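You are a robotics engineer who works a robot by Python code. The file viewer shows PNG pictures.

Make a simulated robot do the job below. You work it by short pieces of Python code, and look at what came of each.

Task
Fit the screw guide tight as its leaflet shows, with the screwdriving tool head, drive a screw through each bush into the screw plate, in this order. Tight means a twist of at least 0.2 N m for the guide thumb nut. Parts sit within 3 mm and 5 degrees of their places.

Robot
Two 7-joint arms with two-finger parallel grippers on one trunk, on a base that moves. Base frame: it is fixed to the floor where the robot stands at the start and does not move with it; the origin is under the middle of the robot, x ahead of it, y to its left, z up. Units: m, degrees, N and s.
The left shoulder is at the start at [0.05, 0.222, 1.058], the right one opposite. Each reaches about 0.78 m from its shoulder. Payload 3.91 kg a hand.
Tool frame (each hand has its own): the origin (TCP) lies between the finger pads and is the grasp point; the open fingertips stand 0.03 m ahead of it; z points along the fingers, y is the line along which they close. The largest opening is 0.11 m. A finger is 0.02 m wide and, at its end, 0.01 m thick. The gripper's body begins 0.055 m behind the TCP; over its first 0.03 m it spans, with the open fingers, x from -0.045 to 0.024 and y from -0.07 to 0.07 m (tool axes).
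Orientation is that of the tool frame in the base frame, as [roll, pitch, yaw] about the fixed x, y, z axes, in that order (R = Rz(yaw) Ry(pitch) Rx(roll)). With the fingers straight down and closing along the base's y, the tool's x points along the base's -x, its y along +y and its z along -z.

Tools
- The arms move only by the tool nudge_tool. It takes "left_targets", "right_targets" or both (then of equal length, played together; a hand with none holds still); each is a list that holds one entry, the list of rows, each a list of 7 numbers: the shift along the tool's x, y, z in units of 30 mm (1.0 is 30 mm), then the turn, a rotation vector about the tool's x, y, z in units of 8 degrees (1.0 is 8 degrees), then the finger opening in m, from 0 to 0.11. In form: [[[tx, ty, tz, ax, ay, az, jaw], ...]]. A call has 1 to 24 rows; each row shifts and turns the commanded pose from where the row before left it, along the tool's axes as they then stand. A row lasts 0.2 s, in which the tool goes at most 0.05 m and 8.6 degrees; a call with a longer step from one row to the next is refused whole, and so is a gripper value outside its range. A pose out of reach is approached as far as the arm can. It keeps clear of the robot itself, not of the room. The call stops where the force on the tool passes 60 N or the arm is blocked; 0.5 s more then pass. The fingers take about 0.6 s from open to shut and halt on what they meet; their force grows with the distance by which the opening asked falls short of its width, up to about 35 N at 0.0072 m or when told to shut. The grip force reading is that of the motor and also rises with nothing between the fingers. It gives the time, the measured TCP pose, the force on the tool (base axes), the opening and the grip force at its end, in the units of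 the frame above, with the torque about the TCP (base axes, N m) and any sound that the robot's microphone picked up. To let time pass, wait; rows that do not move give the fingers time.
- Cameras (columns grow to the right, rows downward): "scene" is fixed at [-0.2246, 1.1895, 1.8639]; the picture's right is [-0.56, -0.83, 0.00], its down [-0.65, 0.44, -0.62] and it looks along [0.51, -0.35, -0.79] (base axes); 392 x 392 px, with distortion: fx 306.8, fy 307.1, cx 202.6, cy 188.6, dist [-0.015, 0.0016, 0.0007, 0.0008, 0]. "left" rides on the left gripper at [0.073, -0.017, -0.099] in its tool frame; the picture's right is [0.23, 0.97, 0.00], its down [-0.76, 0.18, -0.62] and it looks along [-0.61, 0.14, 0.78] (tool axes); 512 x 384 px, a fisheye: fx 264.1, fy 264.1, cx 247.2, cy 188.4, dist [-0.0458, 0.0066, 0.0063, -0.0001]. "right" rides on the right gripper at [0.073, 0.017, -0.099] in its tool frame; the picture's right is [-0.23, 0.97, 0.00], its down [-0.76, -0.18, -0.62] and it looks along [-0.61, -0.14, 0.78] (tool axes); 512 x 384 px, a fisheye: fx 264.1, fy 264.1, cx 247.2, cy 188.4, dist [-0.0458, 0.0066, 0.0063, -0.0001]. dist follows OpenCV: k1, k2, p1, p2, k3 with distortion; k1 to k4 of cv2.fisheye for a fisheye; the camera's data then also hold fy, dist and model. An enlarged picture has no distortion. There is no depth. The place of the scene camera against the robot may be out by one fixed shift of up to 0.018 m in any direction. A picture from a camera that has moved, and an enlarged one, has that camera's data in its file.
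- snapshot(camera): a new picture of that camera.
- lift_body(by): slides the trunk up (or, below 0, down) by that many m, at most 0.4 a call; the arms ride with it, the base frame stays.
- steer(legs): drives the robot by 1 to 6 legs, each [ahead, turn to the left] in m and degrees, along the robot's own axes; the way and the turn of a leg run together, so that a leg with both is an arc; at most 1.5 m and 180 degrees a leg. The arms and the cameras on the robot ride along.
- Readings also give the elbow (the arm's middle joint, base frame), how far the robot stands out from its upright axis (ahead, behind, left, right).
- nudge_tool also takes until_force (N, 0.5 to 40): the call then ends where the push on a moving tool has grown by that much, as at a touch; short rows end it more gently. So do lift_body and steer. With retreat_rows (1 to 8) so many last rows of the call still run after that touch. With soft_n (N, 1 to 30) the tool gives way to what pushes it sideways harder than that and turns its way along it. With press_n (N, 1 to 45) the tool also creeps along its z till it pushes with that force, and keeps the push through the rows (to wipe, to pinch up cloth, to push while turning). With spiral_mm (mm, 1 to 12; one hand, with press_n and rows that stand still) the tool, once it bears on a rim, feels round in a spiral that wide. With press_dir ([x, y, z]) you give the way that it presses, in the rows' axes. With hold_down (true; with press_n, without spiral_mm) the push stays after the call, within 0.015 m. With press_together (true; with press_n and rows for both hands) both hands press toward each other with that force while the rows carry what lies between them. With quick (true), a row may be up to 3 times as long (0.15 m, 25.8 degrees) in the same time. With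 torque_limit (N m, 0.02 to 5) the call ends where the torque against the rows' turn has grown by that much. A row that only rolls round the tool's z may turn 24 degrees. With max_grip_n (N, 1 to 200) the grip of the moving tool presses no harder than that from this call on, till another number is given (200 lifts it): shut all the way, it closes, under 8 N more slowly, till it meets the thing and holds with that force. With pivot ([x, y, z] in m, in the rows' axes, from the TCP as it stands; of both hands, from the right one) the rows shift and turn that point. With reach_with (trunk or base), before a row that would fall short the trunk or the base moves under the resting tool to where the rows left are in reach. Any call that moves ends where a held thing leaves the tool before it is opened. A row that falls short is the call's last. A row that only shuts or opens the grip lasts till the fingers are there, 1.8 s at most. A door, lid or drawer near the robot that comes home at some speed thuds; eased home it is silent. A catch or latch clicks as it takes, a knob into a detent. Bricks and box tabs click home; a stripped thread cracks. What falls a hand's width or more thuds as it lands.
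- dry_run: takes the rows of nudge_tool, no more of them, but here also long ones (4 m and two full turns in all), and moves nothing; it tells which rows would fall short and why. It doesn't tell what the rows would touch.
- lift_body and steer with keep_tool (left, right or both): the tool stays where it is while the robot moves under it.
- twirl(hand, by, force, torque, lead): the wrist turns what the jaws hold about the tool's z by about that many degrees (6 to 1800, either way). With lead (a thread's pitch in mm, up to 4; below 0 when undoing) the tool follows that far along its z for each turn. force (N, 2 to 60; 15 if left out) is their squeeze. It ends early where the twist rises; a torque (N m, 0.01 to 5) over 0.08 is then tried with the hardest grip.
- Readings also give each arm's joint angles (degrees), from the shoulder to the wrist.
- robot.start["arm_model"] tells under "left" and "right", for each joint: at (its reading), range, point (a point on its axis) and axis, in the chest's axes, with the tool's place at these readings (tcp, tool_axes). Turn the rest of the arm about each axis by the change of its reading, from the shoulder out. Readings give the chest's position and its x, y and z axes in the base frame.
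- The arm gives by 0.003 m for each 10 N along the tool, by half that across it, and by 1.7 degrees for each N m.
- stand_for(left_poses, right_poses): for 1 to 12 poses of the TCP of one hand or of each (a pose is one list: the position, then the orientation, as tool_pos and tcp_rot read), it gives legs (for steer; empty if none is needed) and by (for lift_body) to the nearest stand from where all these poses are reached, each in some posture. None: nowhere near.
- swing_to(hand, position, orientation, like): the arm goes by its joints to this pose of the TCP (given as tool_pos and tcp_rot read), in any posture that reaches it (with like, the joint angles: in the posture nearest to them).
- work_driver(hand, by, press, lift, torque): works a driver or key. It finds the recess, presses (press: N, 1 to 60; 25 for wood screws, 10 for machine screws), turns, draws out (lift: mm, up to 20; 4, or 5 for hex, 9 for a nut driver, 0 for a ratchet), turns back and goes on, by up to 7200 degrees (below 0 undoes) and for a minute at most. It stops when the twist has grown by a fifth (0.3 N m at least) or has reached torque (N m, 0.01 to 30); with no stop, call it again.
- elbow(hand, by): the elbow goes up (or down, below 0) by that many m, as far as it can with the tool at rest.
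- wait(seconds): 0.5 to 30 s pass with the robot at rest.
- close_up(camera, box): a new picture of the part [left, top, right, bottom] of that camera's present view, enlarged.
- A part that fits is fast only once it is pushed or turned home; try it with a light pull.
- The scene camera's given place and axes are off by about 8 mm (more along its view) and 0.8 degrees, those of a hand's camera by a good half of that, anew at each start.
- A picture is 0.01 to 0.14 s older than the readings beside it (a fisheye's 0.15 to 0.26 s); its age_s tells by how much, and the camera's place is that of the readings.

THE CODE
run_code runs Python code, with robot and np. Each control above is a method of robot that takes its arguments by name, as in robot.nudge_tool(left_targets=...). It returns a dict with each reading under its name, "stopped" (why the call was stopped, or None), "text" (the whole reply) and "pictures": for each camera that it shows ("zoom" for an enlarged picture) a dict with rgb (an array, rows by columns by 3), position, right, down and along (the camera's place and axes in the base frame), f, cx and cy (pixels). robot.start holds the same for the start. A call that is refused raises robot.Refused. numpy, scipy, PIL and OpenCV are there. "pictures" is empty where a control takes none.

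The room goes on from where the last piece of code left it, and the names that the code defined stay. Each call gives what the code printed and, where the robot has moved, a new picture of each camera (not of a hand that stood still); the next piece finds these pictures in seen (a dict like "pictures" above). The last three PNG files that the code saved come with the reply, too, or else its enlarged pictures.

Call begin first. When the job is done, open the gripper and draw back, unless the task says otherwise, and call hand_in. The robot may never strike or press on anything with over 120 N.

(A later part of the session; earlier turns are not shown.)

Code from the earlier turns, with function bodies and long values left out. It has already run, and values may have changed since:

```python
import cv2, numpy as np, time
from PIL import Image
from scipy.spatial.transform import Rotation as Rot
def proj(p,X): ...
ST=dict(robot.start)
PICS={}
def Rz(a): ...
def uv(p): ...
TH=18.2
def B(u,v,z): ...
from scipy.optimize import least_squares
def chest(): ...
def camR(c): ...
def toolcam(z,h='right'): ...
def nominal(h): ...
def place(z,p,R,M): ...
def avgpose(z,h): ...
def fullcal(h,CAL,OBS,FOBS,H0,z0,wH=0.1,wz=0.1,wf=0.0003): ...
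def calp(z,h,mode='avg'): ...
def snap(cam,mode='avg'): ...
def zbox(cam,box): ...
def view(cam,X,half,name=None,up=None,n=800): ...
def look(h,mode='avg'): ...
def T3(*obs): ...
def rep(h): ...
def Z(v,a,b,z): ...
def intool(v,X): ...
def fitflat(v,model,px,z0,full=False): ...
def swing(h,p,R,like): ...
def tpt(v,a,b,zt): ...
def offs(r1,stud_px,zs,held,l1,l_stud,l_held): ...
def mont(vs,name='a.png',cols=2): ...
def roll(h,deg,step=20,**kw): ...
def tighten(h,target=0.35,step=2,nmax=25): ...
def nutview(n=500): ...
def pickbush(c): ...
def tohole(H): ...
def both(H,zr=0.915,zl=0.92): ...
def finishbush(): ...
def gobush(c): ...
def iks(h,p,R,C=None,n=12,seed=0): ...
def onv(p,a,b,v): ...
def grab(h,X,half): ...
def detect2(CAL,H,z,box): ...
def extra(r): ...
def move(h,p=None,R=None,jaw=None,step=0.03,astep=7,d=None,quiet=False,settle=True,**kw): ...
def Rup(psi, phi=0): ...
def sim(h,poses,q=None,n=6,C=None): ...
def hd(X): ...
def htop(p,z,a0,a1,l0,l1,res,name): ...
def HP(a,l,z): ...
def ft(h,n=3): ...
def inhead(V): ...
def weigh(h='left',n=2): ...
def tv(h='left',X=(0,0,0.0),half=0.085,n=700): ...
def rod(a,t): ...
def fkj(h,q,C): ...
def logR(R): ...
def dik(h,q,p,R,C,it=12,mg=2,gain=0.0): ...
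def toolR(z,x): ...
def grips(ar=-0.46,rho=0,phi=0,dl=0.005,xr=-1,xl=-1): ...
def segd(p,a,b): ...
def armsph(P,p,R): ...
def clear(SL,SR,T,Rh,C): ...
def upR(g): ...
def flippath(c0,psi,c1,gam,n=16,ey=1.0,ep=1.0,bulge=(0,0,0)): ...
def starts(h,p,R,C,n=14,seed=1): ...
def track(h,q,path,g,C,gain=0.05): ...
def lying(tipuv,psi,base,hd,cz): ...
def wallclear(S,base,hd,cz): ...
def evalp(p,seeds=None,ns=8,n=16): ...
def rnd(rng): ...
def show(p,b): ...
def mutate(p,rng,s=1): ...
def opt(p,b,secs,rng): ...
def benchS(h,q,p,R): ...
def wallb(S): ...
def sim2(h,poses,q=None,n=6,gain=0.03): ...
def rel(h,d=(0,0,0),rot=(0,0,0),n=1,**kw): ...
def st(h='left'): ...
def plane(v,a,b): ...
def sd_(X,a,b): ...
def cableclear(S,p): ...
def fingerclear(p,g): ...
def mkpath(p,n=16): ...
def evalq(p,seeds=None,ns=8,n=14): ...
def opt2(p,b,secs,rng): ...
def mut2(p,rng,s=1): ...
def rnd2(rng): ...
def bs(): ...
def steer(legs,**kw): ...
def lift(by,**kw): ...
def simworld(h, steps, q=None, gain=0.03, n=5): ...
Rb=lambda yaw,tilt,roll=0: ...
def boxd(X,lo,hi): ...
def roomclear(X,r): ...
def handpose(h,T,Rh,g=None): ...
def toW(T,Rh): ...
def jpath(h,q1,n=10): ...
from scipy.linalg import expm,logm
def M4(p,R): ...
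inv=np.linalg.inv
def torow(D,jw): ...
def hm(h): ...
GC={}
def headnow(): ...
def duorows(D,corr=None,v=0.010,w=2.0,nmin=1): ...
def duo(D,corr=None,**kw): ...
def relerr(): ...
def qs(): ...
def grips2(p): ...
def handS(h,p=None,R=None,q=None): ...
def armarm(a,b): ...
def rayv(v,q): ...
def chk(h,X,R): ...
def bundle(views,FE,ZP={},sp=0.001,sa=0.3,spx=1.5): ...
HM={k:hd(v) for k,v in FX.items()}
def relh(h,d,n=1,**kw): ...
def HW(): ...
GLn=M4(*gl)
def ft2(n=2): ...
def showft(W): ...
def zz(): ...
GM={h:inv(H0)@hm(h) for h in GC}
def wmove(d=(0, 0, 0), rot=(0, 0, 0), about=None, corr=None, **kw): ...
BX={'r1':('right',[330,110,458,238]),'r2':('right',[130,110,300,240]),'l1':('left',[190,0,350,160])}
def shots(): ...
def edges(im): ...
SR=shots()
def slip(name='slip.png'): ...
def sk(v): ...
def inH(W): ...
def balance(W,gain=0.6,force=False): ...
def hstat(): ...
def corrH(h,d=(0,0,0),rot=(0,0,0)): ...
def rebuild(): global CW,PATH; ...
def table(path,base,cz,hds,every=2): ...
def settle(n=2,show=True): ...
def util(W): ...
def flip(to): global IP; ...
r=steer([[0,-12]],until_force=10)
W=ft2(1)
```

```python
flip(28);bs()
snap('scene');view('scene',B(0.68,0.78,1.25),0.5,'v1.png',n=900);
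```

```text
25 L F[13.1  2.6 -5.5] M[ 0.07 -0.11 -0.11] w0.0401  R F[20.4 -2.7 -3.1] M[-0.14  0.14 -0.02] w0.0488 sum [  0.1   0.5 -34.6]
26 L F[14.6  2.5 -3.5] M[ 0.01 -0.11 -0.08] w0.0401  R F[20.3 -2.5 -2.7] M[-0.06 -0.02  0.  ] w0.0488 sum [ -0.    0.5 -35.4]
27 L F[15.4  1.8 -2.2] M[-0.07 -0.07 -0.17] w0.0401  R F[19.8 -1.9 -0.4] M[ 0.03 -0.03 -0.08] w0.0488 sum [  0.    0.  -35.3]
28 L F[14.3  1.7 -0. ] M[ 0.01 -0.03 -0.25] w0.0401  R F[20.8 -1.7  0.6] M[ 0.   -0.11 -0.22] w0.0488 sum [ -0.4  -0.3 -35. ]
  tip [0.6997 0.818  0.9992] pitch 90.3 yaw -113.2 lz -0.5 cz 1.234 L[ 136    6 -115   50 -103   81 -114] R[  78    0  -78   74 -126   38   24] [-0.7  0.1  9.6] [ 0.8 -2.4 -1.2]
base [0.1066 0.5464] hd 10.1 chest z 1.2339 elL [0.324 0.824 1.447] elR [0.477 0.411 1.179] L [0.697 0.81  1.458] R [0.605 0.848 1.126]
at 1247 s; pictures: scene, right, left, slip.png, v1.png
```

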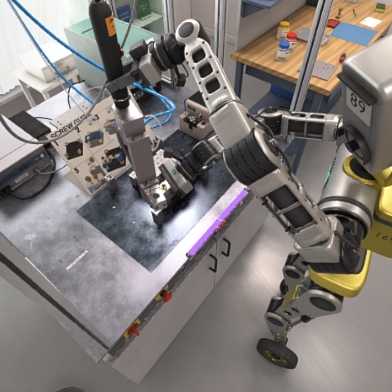

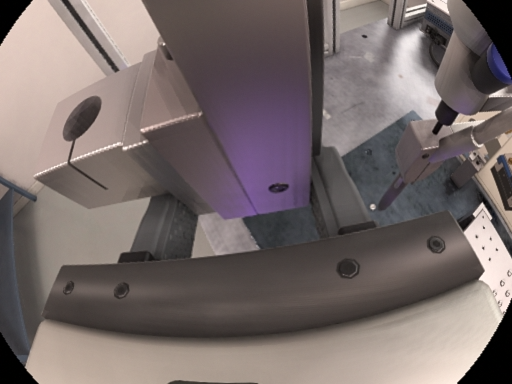

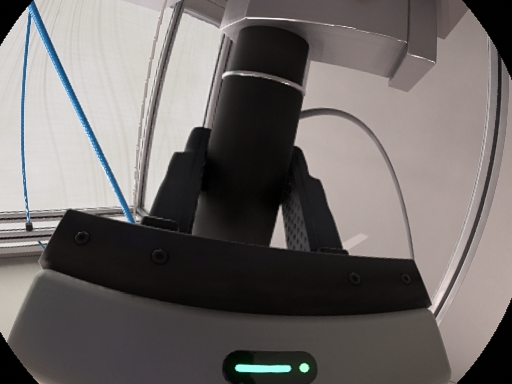

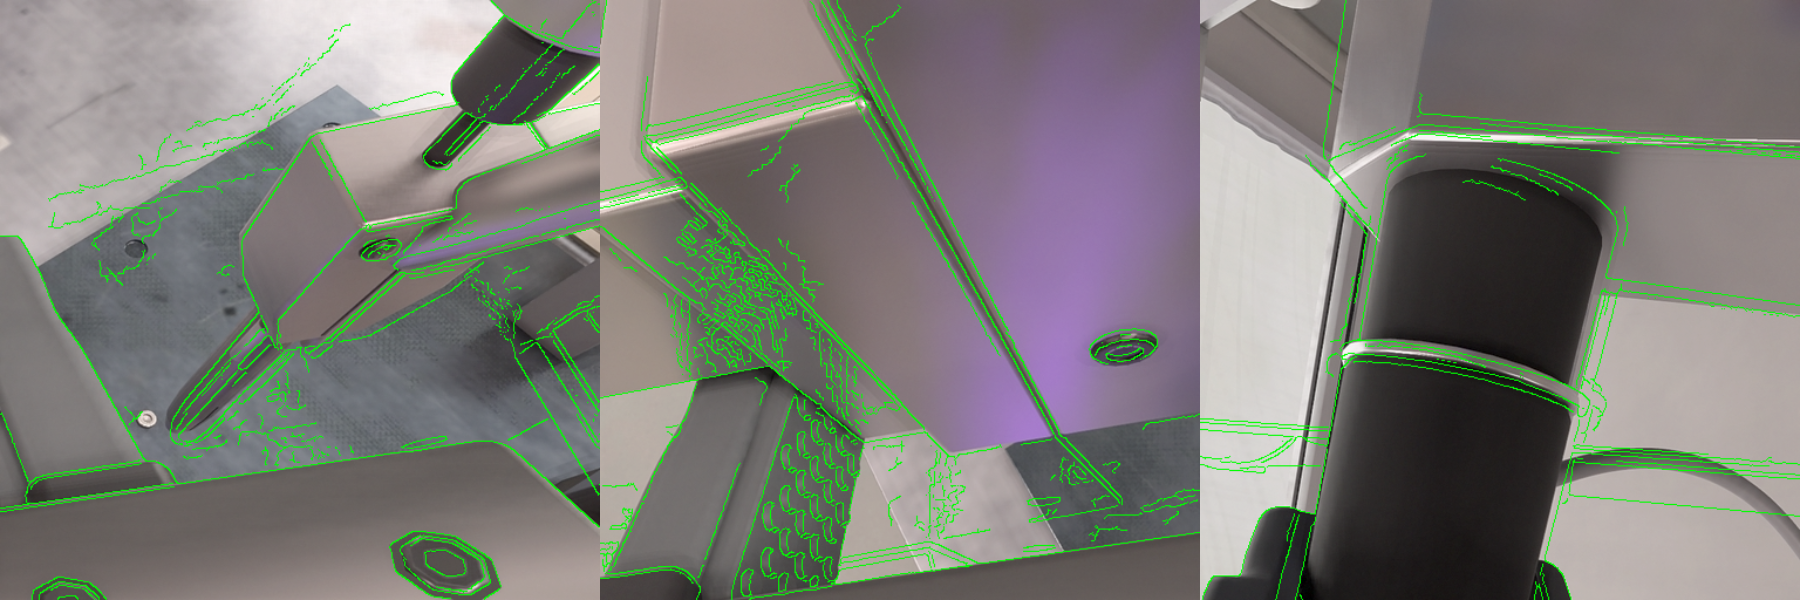

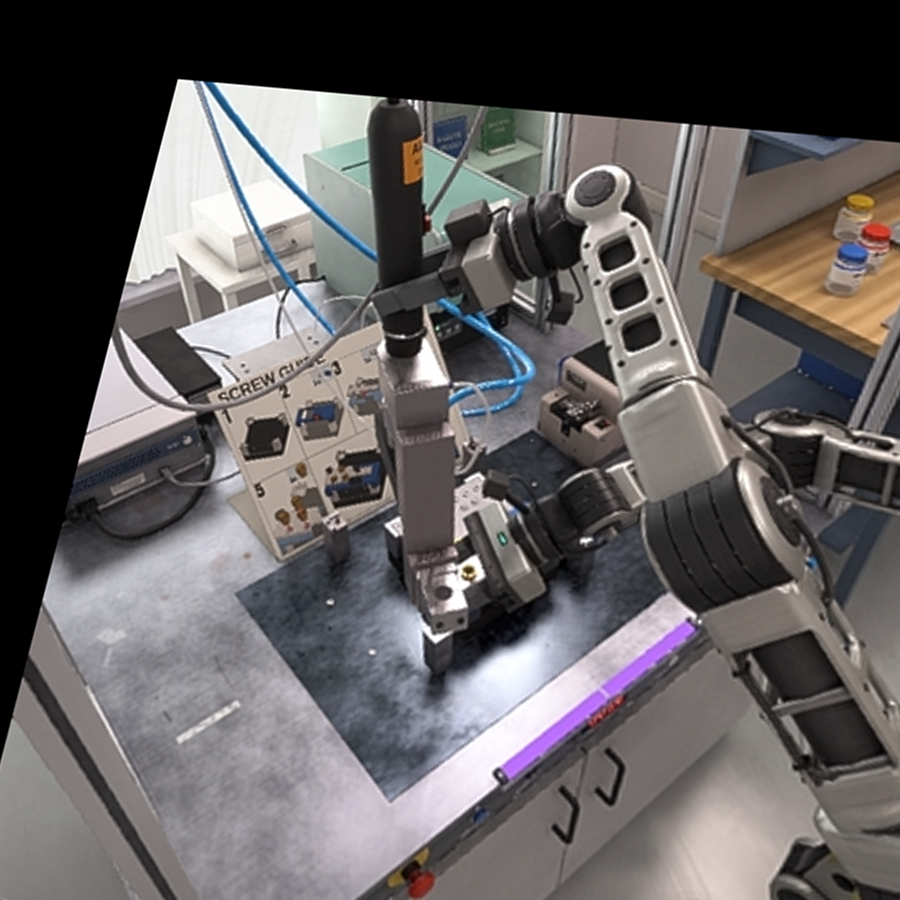

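```python
snap('right','tool');snap('left','tool')
ZC={k:zbox(c,b) for k,(c,b) in BX.items()}
S=shots()
top=np.hstack([cv2.resize(np.clip(255*(SR[k]/255.)**0.75,0,255).astype(np.uint8),(640,640),interpolation=cv2.INTER_CUBIC) for k in BX])
bot=np.hstack([cv2.resize(np.clip(255*(S[k]/255.)**0.6,0,255).astype(np.uint8),(640,640),interpolation=cv2.INTER_CUBIC) for k in BX])
Image.fromarray(np.vstack([top,bot])).save('cmp.png');print([S[k].shape for k in S],[ZC[k]['rgb'].shape for k in S],[ZC[k]['f'] for k in S])
```

```text
[(512, 512, 3), (512, 512, 3), (512, 512, 3)] [(512, 512, 3), (512, 512, 3), (512, 512, 3)] [640.7, 721.9, 594.8]
at 1247 s; pictures: cmp.png
```

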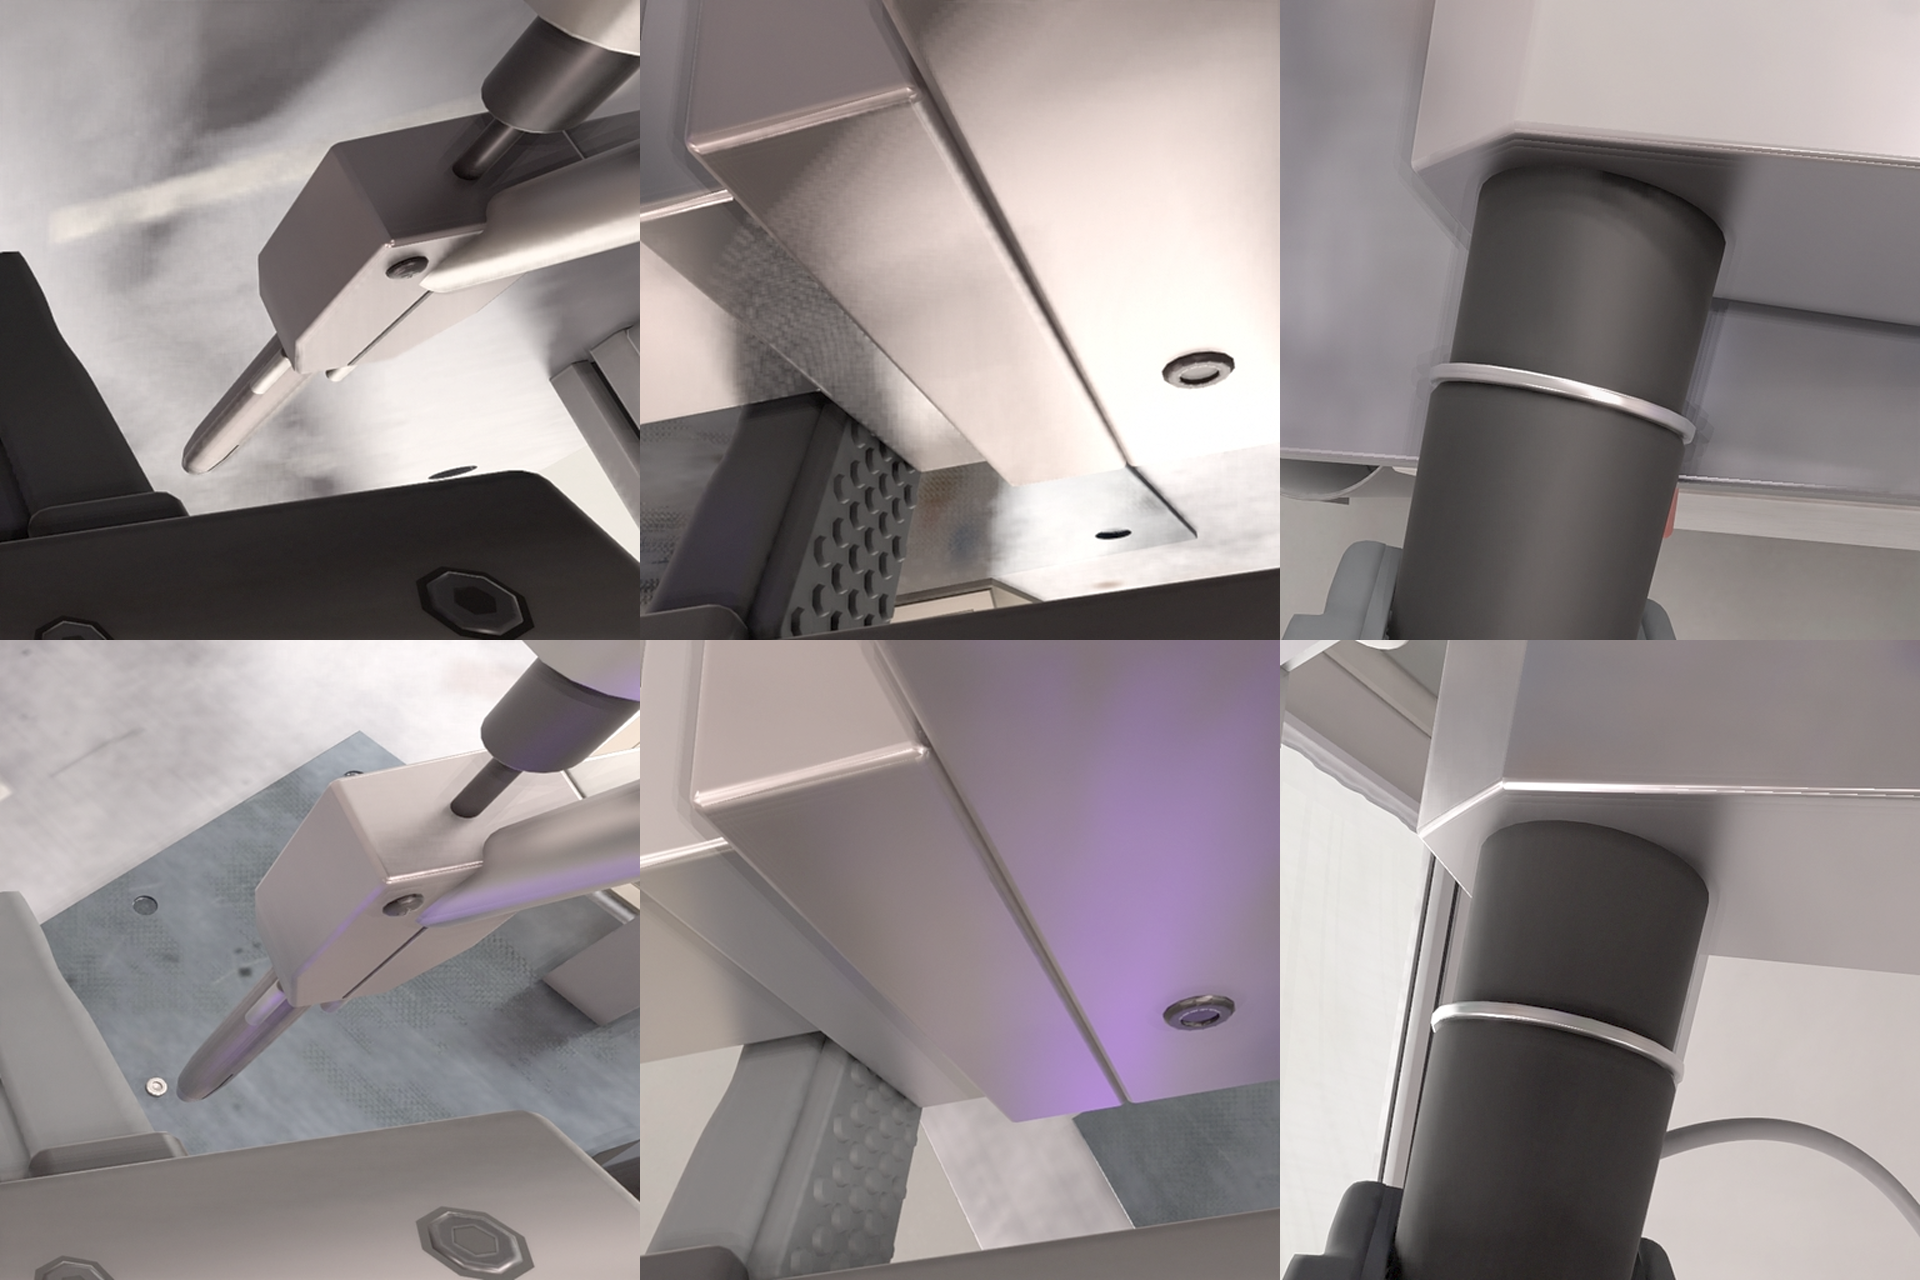

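```python
def fitslip(h,obs,G0,sig=(0.004,2.5)):
    Mh=M4(*PICS[h]['tool'])
    def pr_(G,k,X): return proj(ZC[k],[(Mh@inv(G)@[*X,1])[:3]])[0]*1.25
    def mk(x): return G0@M4(x[:3],Rot.from_rotvec(x[3:]).as_matrix())
    def res(x):
        G=mk(x);return np.concatenate([pr_(G,k,X)-pr_(G0,k,X)-(np.array(b)-a) for k,X,a,b in obs]+[x[:3]/sig[0],np.degrees(x[3:])/sig[1]])
    for k,X,a,b in obs: print(k,pr_(G0,k,X).round(0),a)
    s=least_squares(res,np.zeros(6),x_scale=0.001);print('rms',np.sqrt(np.mean(s.fun**2)).round(2),(s.x[:3]*1000).round(1),np.degrees(s.x[3:]).round(2));return mk(s.x)
obsR=[('r1',HM['tip'],(196,466),(191,455)),('r1',HM['nscrew'],(407,267),(403,265)),('r1',HM['nrr'],(387,243),(385,241)),('r1',HM['nrr']*[1,1,-1],(333,144),(331,141)),('r1',HM['nfr'],(300,371),(295,365)),('r1',HM['pinR'],(258,390),(251,380)),
('r2',HM['l1_rear'],(53,149),(58,163)),('r2',[-0.1894,-0.096,0.026],(274,93),(283,108)),('r2',HM['screw'],(558,370),(559,373)),('r2',HM['l1_out'],(372,486),(373,482))]
GR0=GM['right'].copy()
GRn=fitslip('right',obsR,GR0)
GL0=GLn@M4([-0.0005,0,0.0008],np.eye(3))
obsL=[('l1',[-0.411,0.021,0.004],(152,377),(153,382)),('l1',[-0.411,-0.018,-0.011],(414,432),(402,432)),('l1',[-0.386,0.029,0.012],(135,167),(140,192)),('l1',[-0.386,0.008,0.024],(237,128),(223,143)),('l1',[-0.386,-0.019,0.0],(445,240),(428,255))]
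GLf=fitslip('left',obsL,GL0,(0.006,4))
for nm,Hh in(('old',headnow()),('right',hm('right')@inv(GRn)),('left',hm('left')@inv(GLf))):
    print(nm,uv(Hh[:3,3]),'axis',np.degrees(uv(Hh[:3,0])[:2]).round(2),'barrel',uv((Hh@[-0.455,0,0,1])[:3]))
```

```text
r1 [194. 471.] (196, 466)
r1 [418. 276.] (407, 267)
r1 [399. 253.] (387, 243)
r1 [343. 153.] (333, 144)
r1 [309. 386.] (300, 371)
r1 [264. 397.] (258, 390)
r2 [ 72. 176.] (53, 149)
r2 [320. 122.] (274, 93)
r2 [572. 390.] (558, 370)
r2 [383. 502.] (372, 486)
rms 0.84 [-0.3 -0.  -0.3] [-0.13 -1.3  -0.27]
l1 [147. 385.] (152, 377)
l1 [397. 445.] (414, 432)
l1 [106. 177.] (135, 167)
l1 [216. 148.] (237, 128)
l1 [445. 252.] (445, 240)
rms 1.7 [ 0.8  2.1 -4. ] [4.28 3.23 0.7 ]
old [0.6997 0.818  0.9992] axis [-0.29  0.49] barrel [0.702  0.8141 1.4541]
right [0.6994 0.8194 0.9986] axis [-0.63  0.49] barrel [0.7045 0.8155 1.4535]
left [0.6946 0.8181 0.9994] axis [-1.47  0.34] barrel [0.7063 0.8154 1.4542]
at 1247 s; pictures: none, as the robot has not moved
```

```python
def pnp(h,obs,G0,sig=(0.003,1.0)):
    Mh=M4(*PICS[h]['tool'])
    def mk(x): return G0@M4(x[:3],Rot.from_rotvec(x[3:]).as_matrix())
    def res(x):
        G=mk(x);return np.concatenate([(proj(ZC[k],[(Mh@inv(G)@[*X,1])[:3]])[0]*1.25-np.array(b))/3 for k,X,a,b in obs]+[x[:3]/sig[0],np.degrees(x[3:])/sig[1]])
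    s=least_squares(res,np.zeros(6),x_scale=0.001,loss='soft_l1');print(s.fun.round(1),(s.x[:3]*1000).round(1),np.degrees(s.x[3:]).round(2));return mk(s.x)
GRa=pnp('right',[o for i,o in enumerate(obsR) if i not in(7,)],GRn)
Hh=hm('right')@inv(GRa);print(uv(Hh[:3,3]),np.degrees(uv(Hh[:3,0])[:2]).round(2))
Hprev=headnow();GM['right']=GRa;GM['left']=GLf;Hn=headnow();print(uv(Hn[:3,3]),np.degrees(uv(Hn[:3,0])[:2]).round(2))
# keep the commanded frames tied to the new head frame
for h in GC: GC[h]=inv(Hn)@Hprev@GC[h]
FIX=inv(Hprev)@Hn
r=steer([[0,-13]],until_force=10);W=ft2(1);showft(W);hstat()
```

```text
[-2.2 -0.1  0.1 -0.7 -0.3 -0.4  0.4 -0.5  0.2  1.9  0.6  0.6  0.3  0.1 -0.5  0.1 -0.1  0.1 -0.3  0.3 -0.7  0.5 -0.   0.1] [-1.  1. -2.] [ 0.46 -0.01  0.06]
[0.6997 0.821  0.999 ] [-0.39  0.4 ]
[0.6986 0.8218 0.9984] [-0.93  0.79]
base [0.1102 0.5475] hd -3.0 chest z 1.235 elL [0.381 0.771 1.442] elR [0.435 0.33  1.176] L [0.74  0.67  1.457] R [0.66  0.727 1.126]
L F[17.   1.2  0.3] M[ 0.1  -0.17  0.02] w0.0401  R F[18.1 -0.6 -0.1] M[-0.16 -0.11 -0.39] w0.0488 sum [ -0.1   0.  -35. ]
  tip [0.7443 0.681  0.9961] pitch 90.2 yaw -126.6 lz -1.2 cz 1.235 L[ 136    6 -114   50 -103   81 -114] R[  78    0  -78   74 -127   39   25] [0.3 3.6 2.7] [-0.5 -0.6 -1.1]
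at 1250 s; pictures: scene, right, left
```

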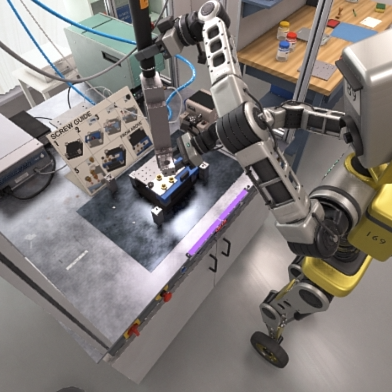

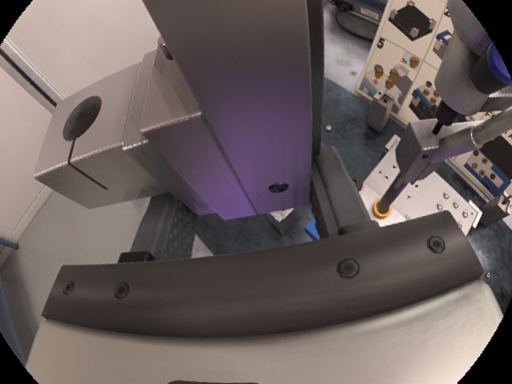

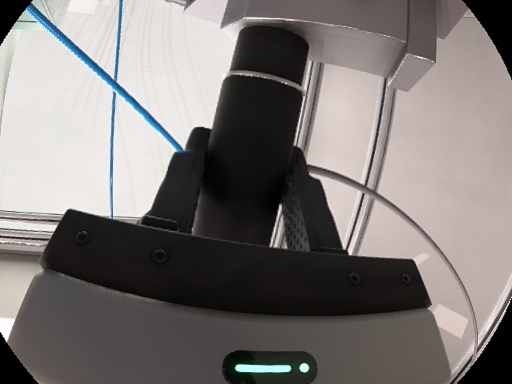

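```python
r=steer([[0.03,0]],until_force=10);W=ft2(1);showft(W)
def level(k=1.0,d=(0,0,0),**kw):
    H=headnow();a=uv(H[:3,0]);rv=np.degrees(np.cross(a,[0,0,-1.]))*k
    return wmove(d,rv,about=(0,0,0),v=0.004,w=0.5,**kw)
level();W=settle(1);hstat()
def looks(X,half=0.045,name='v.png'):
    snap('right','tool');snap('scene')
    a=view('right',B(*X),half,None,n=800);b=view('scene',B(*X),half*1.5,None,n=800)
    Image.fromarray(np.hstack([a['rgb'],b['rgb']])).save(name);return a,b
def counter(name='c.png'):
    snap('scene');c=view('scene',B(0.50,0.60,0.735),0.06,name,n=500);return c
va,vb=looks((0.765,0.68,0.945),0.06);counter();
```

```text
base [0.1358 0.554 ] hd -3.0 chest z 1.2351 elL [0.41  0.766 1.443] elR [0.468 0.328 1.176] L [0.771 0.668 1.456] R [0.687 0.726 1.125]
L F[18.2  0.4  0.5] M[ 0.02 -0.2  -0.05] w0.0401  R F[16.9 -0.2 -0.1] M[-0.1  -0.19 -0.5 ] w0.0488 sum [ -0.7   0.1 -35. ]
L F[17.3  0.7 -1.3] M[ 0.   -0.05 -0.09] w0.0401  R F[18.  -1.4  1.2] M[ 0.01  0.1  -0.24] w0.0488 sum [ -0.2   0.5 -35.3]
  tip [0.7731 0.6792 0.9954] pitch 90.4 yaw -126.8 lz 0.3 cz 1.235 L[ 138   10 -114   56 -103   82 -111] R[  78   -1  -78   75 -130   39   26] [0.9 4.3 0.8] [-0.7 -1.3 -1.5]
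at 1255 s; pictures: scene, right, left, v.png, c.png
```

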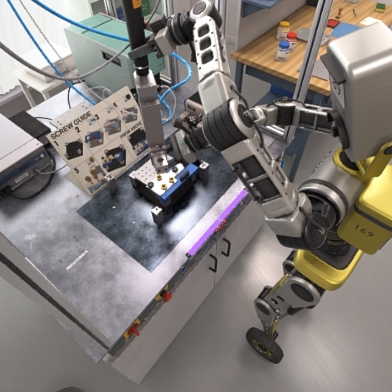

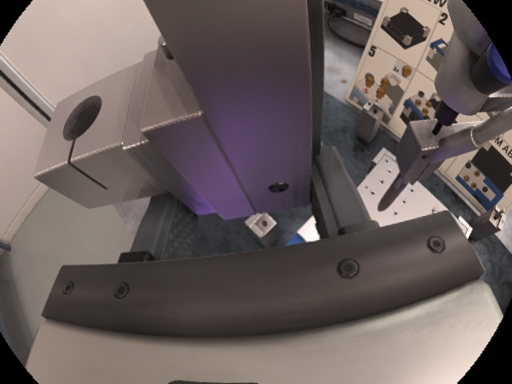

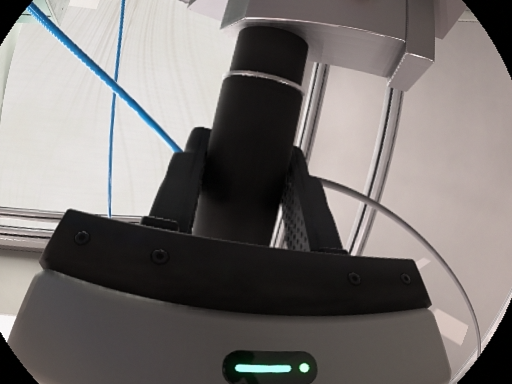

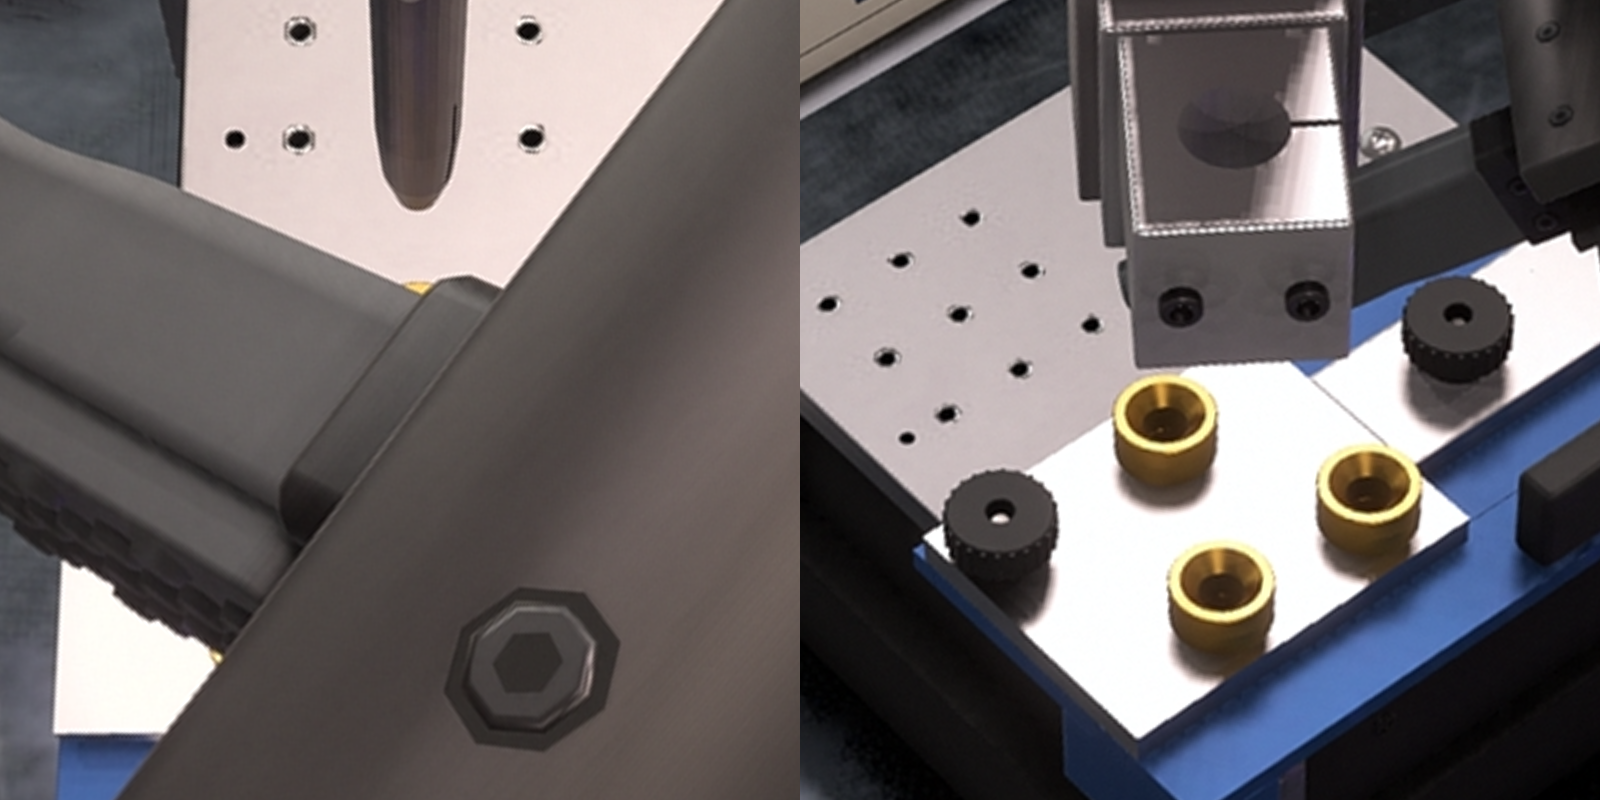

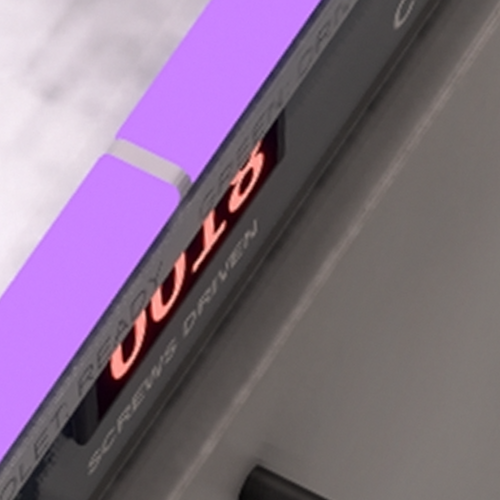

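```python
def simduo(Hs):
    C=chest();q={h:np.array(ST[h+'_joint angles'],float) for h in GM}
    for H in Hs:
        s='';S={}
        for h in('left','right'):
            M_=H@GM[h];q[h],e,P=dik(h,q[h],M_[:3,3],M_[:3,:3],C,it=20,gain=0.01);S[h]=armsph(P,M_[:3,3],M_[:3,:3]);c=roomclear(S[h][0]@Rz(TH),S[h][1]);k=min(c,key=c.get);s+='%s %s e%.4f %s %.3f  '%(h[0],q[h].round(0),e,k,c[k])
        print(s,armarm(S['left'],S['right'])[0])
def Hup(u,v,z,g): return M4(B(u,v,z),Rz(TH)@upR(g))
for g in(-127,-120,-112): print(g);simduo([Hup(0.773,0.679,0.995,g),Hup(0.782,0.677,0.995,g),Hup(0.736,0.655,0.995,g),Hup(0.736,0.699,0.995,g)])
snap('scene');view('scene',B(0.503,0.62,0.775),0.2,'c.png',up=B(1,0,1.),n=1100);
```

```text
-127
l [ 138.   10. -115.   58. -104.   80. -110.] e0.0003 roof 0.190  r [  77.   -1.  -78.   74. -129.   39.   27.] e0.0000 fix 0.183   0.131
l [ 137.    9. -115.   55. -104.   79. -111.] e0.0000 roof 0.190  r [  78.   -1.  -78.   72. -127.   38.   24.] e0.0000 fix 0.183   0.131
l [ 142.   11. -113.   66. -103.   85. -104.] e0.0002 roof 0.190  r [  76.    6.  -78.   89. -136.   44.   35.] e0.0003 rwall 0.168   0.131
l [ 143.   18. -114.   72. -104.   83. -106.] e0.0000 roof 0.190  r [  77.   -2.  -79.   81. -137.   43.   36.] e0.0001 fix 0.183   0.131
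-120
l [ 137.    5. -116.   51. -104.   85. -108.] e0.0000 roof 0.190  r [  79.    3.  -79.   75. -115.   35.   13.] e0.0002 fix 0.183   0.131
l [ 135.    3. -116.   47. -104.   84. -110.] e0.0000 roof 0.190  r [  79.    2.  -79.   73. -112.   34.   10.] e0.0000 fix 0.183   0.131
l [ 141.    6. -115.   60. -103.   90. -102.] e0.0003 roof 0.190  r [  78.   10.  -81.   89. -123.   37.   24.] e0.0002 rwall 0.149   0.131
l [ 142.   13. -116.   67. -104.   88. -103.] e0.0000 roof 0.190  r [  79.    2.  -81.   82. -125.   37.   26.] e0.0001 fix 0.183   0.131
-112
l [ 134.   -2. -118.   40. -104.   90. -108.] e0.0000 roof 0.190  r [ 80.   5. -80.  74. -95.  33.  -8.] e0.0001 rwall 0.171   0.131
l [ 132.   -4. -119.   34. -105.   89. -111.] e0.0000 roof 0.190  r [ 80.   5. -79.  71. -93.  34. -12.] e0.0000 rwall 0.174   0.131
l [ 138.   -0. -117.   51. -103.   95. -102.] e0.0000 roof 0.190  r [  81.   13.  -83.   88. -103.   32.    5.] e0.0002 rwall 0.132   0.131
l [ 140.    8. -118.   59. -104.   93. -101.] e0.0001 roof 0.190  r [  82.    5.  -84.   82. -106.   32.    8.] e0.0001 rwall 0.171   0.131
at 1255 s; pictures: c.png
```

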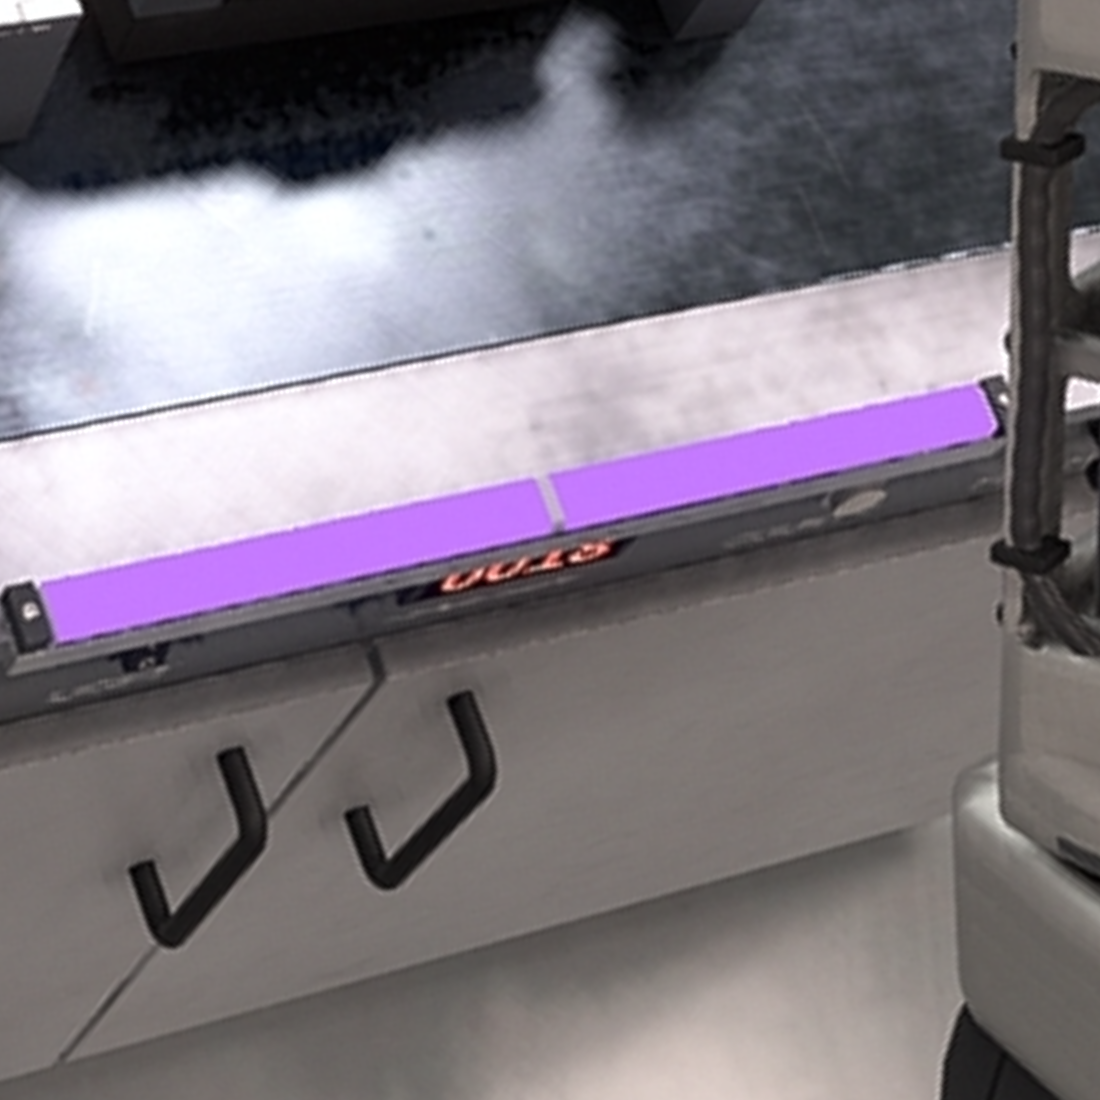

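```python
ims=[view('scene',B(0.495,v,0.785),0.045,None,up=B(1,0,1.),n=600)['rgb'][200:480] for v in(0.74,0.66,0.58,0.50)]
Image.fromarray(np.vstack([np.hstack(ims[:2]),np.hstack(ims[2:])])).save('c.png')
def goto(u,v,z,g=None,n=None,k=1.0):
    H=headnow();gg=np.degrees(np.arctan2(*uv(H[:3,2])[1::-1])) if g is None else g
    D=inv(H)@Hup(u,v,z,gg);Lg=np.real(logm(D))*k
    n=n or int(np.ceil(max(np.linalg.norm(Lg[:3,3])/0.02,np.degrees(np.linalg.norm([Lg[2,1],Lg[0,2],Lg[1,0]]))/4,1e-3)))
    W=ft2(1)
    for i in range(n):
        r=duo(expm(Lg/n),balance(W,0.5) if n>1 else None,v=0.005,w=1.0);W=ft2(1);showft(W)
        if r['stopped'] or util(W)>0.85: print('HALT');break
    hstat();return W
goto(0.782,0.6768,0.965,-116);
va,vb=looks((0.775,0.68,0.94),0.05)
```

```text
L F[18.   1.5 -0.5] M[ 0.04 -0.16 -0.09] w0.0401  R F[16.7 -2.   0.1] M[-0.07 -0.    0.07] w0.0488 sum [  0.1   0.4 -34.7]
L F[15.4  2.  -0.9] M[ 0.07 -0.14 -0.01] w0.0401  R F[19.7 -3.   1.4] M[-0.05  0.22  0.07] w0.0488 sum [ -0.8  -0.2 -35.1]
L F[15.   2.1 -1.1] M[ 0.08 -0.15 -0.08] w0.0401  R F[20.1 -2.6  0.8] M[0.   0.23 0.06] w0.0488 sum [  0.1   0.6 -35. ]
  tip [0.7837 0.6764 0.9647] pitch 90.4 yaw -116.1 lz 0.5 cz 1.235 L[ 134    2 -118   48 -104   88 -105] R[  76    3  -79   72 -106   32   -2] [0.2 3.8 3.7] [-0.6 -1.5 -1.8]
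at 1262 s; pictures: scene, right, left, c.png, v.png
```

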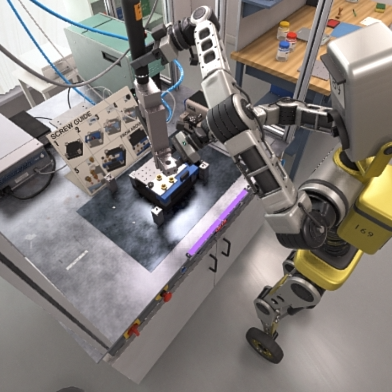

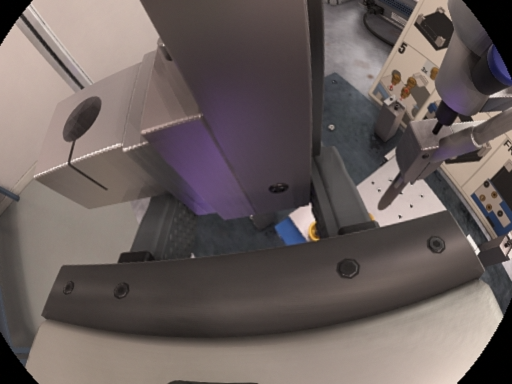

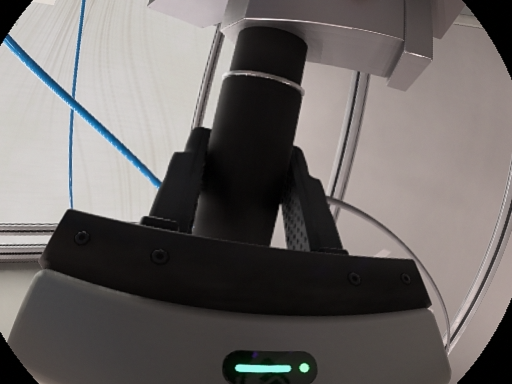

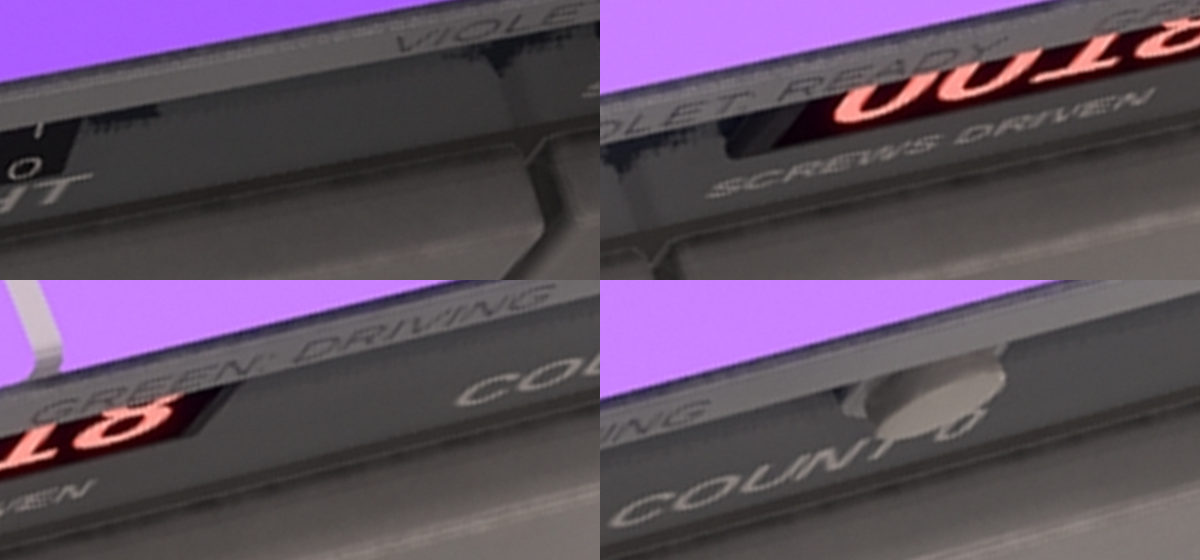

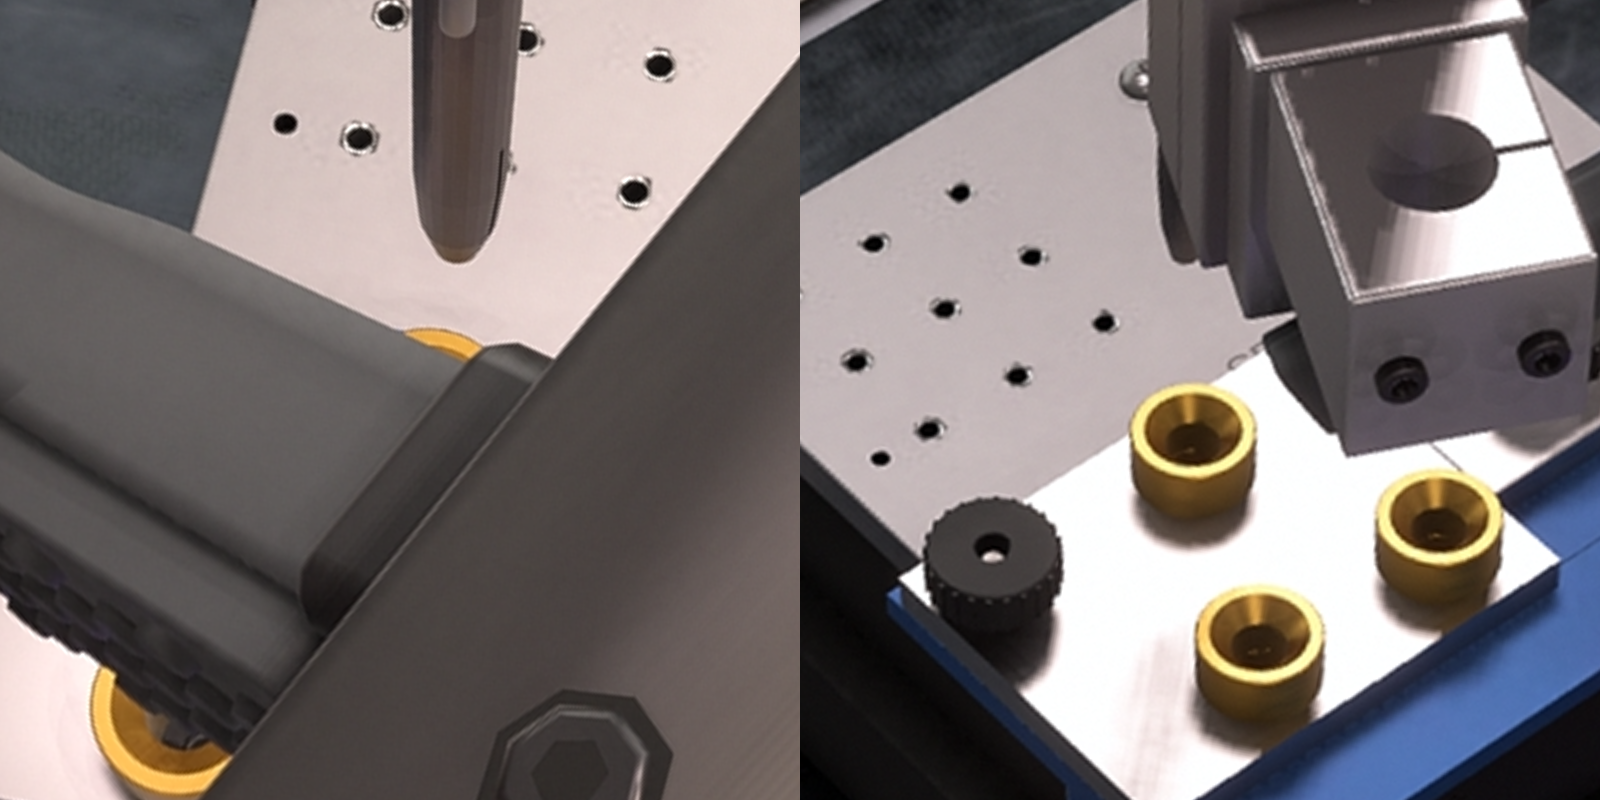

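```python
lift(-0.031,until_force=6);W=ft2(1);showft(W);hstat()
def ov(HX,half=0.03,name='v.png',zc=0.925):
    snap('right','tool');snap('scene');H=headnow();out=[]
    for cam,hf in(('right',half),('scene',half*1.3)):
        v=view(cam,B(HX[0],HX[1],zc),hf,None,n=800);im=v['rgb'].copy()
        for X in [B(HX[0]+0.0093*np.cos(t),HX[1]+0.0093*np.sin(t),0.9205) for t in np.linspace(0,6.28,16)]:
            q=proj(v,[X])[0];cv2.circle(im,(int(q[0]),int(q[1])),2,(0,255,0),-1)
        for a in(0,-0.01,-0.02,-0.03):
            q=proj(v,[(H@[a,0,0,1])[:3]])[0];cv2.circle(im,(int(q[0]),int(q[1])),3,(255,0,0),-1)
        out.append((v,im))
    Image.fromarray(np.hstack([o[1] for o in out])).save(name);return out[0][0],out[1][0]
HA_,HB_,HC_=(0.7820,0.6768),(0.7362,0.6548),(0.7362,0.6987)
va,vb=ov(HA_)
```

```text
L F[14.5  2.2 -1.2] M[ 0.04 -0.15 -0.08] w0.0401  R F[19.9 -3.1  1.3] M[-0.01  0.2   0.08] w0.0488 sum [ -0.5   0.3 -34.4]
  tip [0.7837 0.6765 0.9337] pitch 90.4 yaw -116.1 lz 0.5 cz 1.204 L[ 134    3 -118   49 -104   87 -104] R[  76    3  -79   72 -106   32   -2] [0.7 3.  4.2] [-0.5 -1.4 -1.7]
at 1265 s; pictures: scene, right, left, v.png
```

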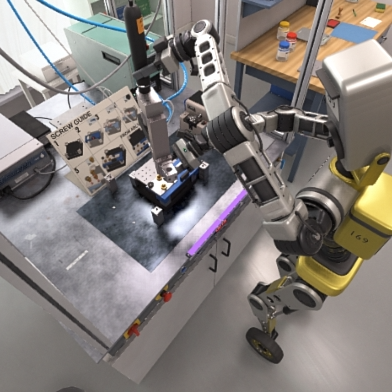

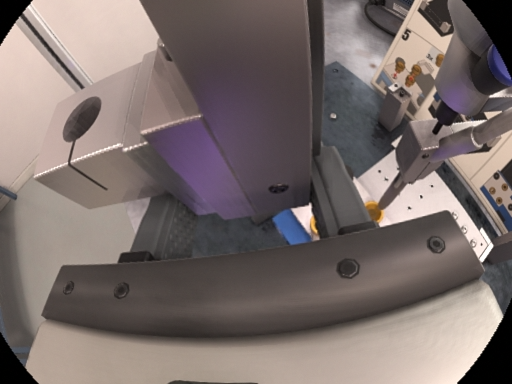

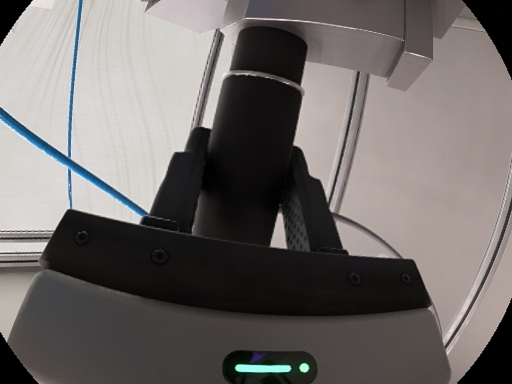

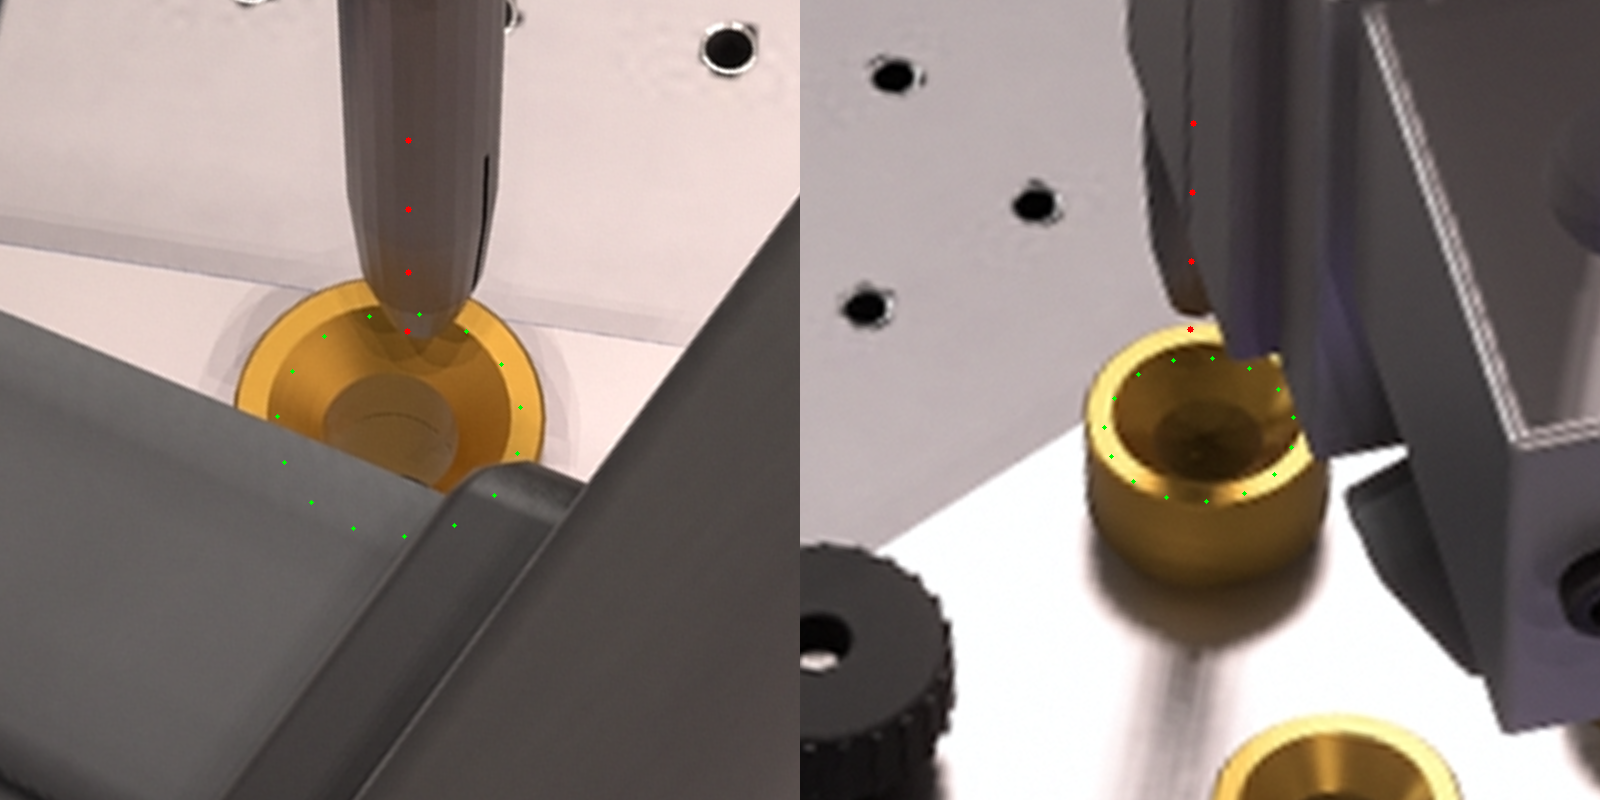

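```python
def offs2(va,vb,dxa,dxb):
    A=np.array([uv(va['right'])[:2],uv(vb['right'])[:2]])
    s=[np.linalg.norm(np.array(v['position'])-B(0.76,0.68,0.925))/v['f'] for v in(va,vb)]
    return np.linalg.solve(A,[dxa*s[0],dxb*s[1]]),A
o,A=offs2(va,vb,30,-15);print(o,A)
# from the right view alone, with the tip height from the readings
print('right only',Z(va,422,316,0.9337)-Z(va,391,416,0.9205),'scene only',Z(vb,394,300,0.9337)-Z(vb,408,414,0.9205))
bar=uv((hm('left')@inv(GM['left'])@[-0.455,0,0,1])[:3]);print('barrel',bar,'model',uv((headnow()@[-0.455,0,0,1])[:3]),'tip model',uv(headnow()[:3,3]))
tipt=np.array(HA_)+o;print('lean (barrel-tip) deg',np.degrees((bar[:2]-tipt)/0.455))
```

```text
[ 0.0041 -0.0015] [[ 0.1672 -0.9859]
 [-0.6427 -0.7661]]
right only [ 0.0026 -0.0019  0.0132] scene only [ 0.0034 -0.001   0.0132]
barrel [0.7785 0.6755 1.3883] model [0.7787 0.6756 1.3886] tip model [0.7837 0.6765 0.9337]
lean (barrel-tip) deg [-0.9572  0.0306]
at 1265 s; pictures: none, as the robot has not moved
```

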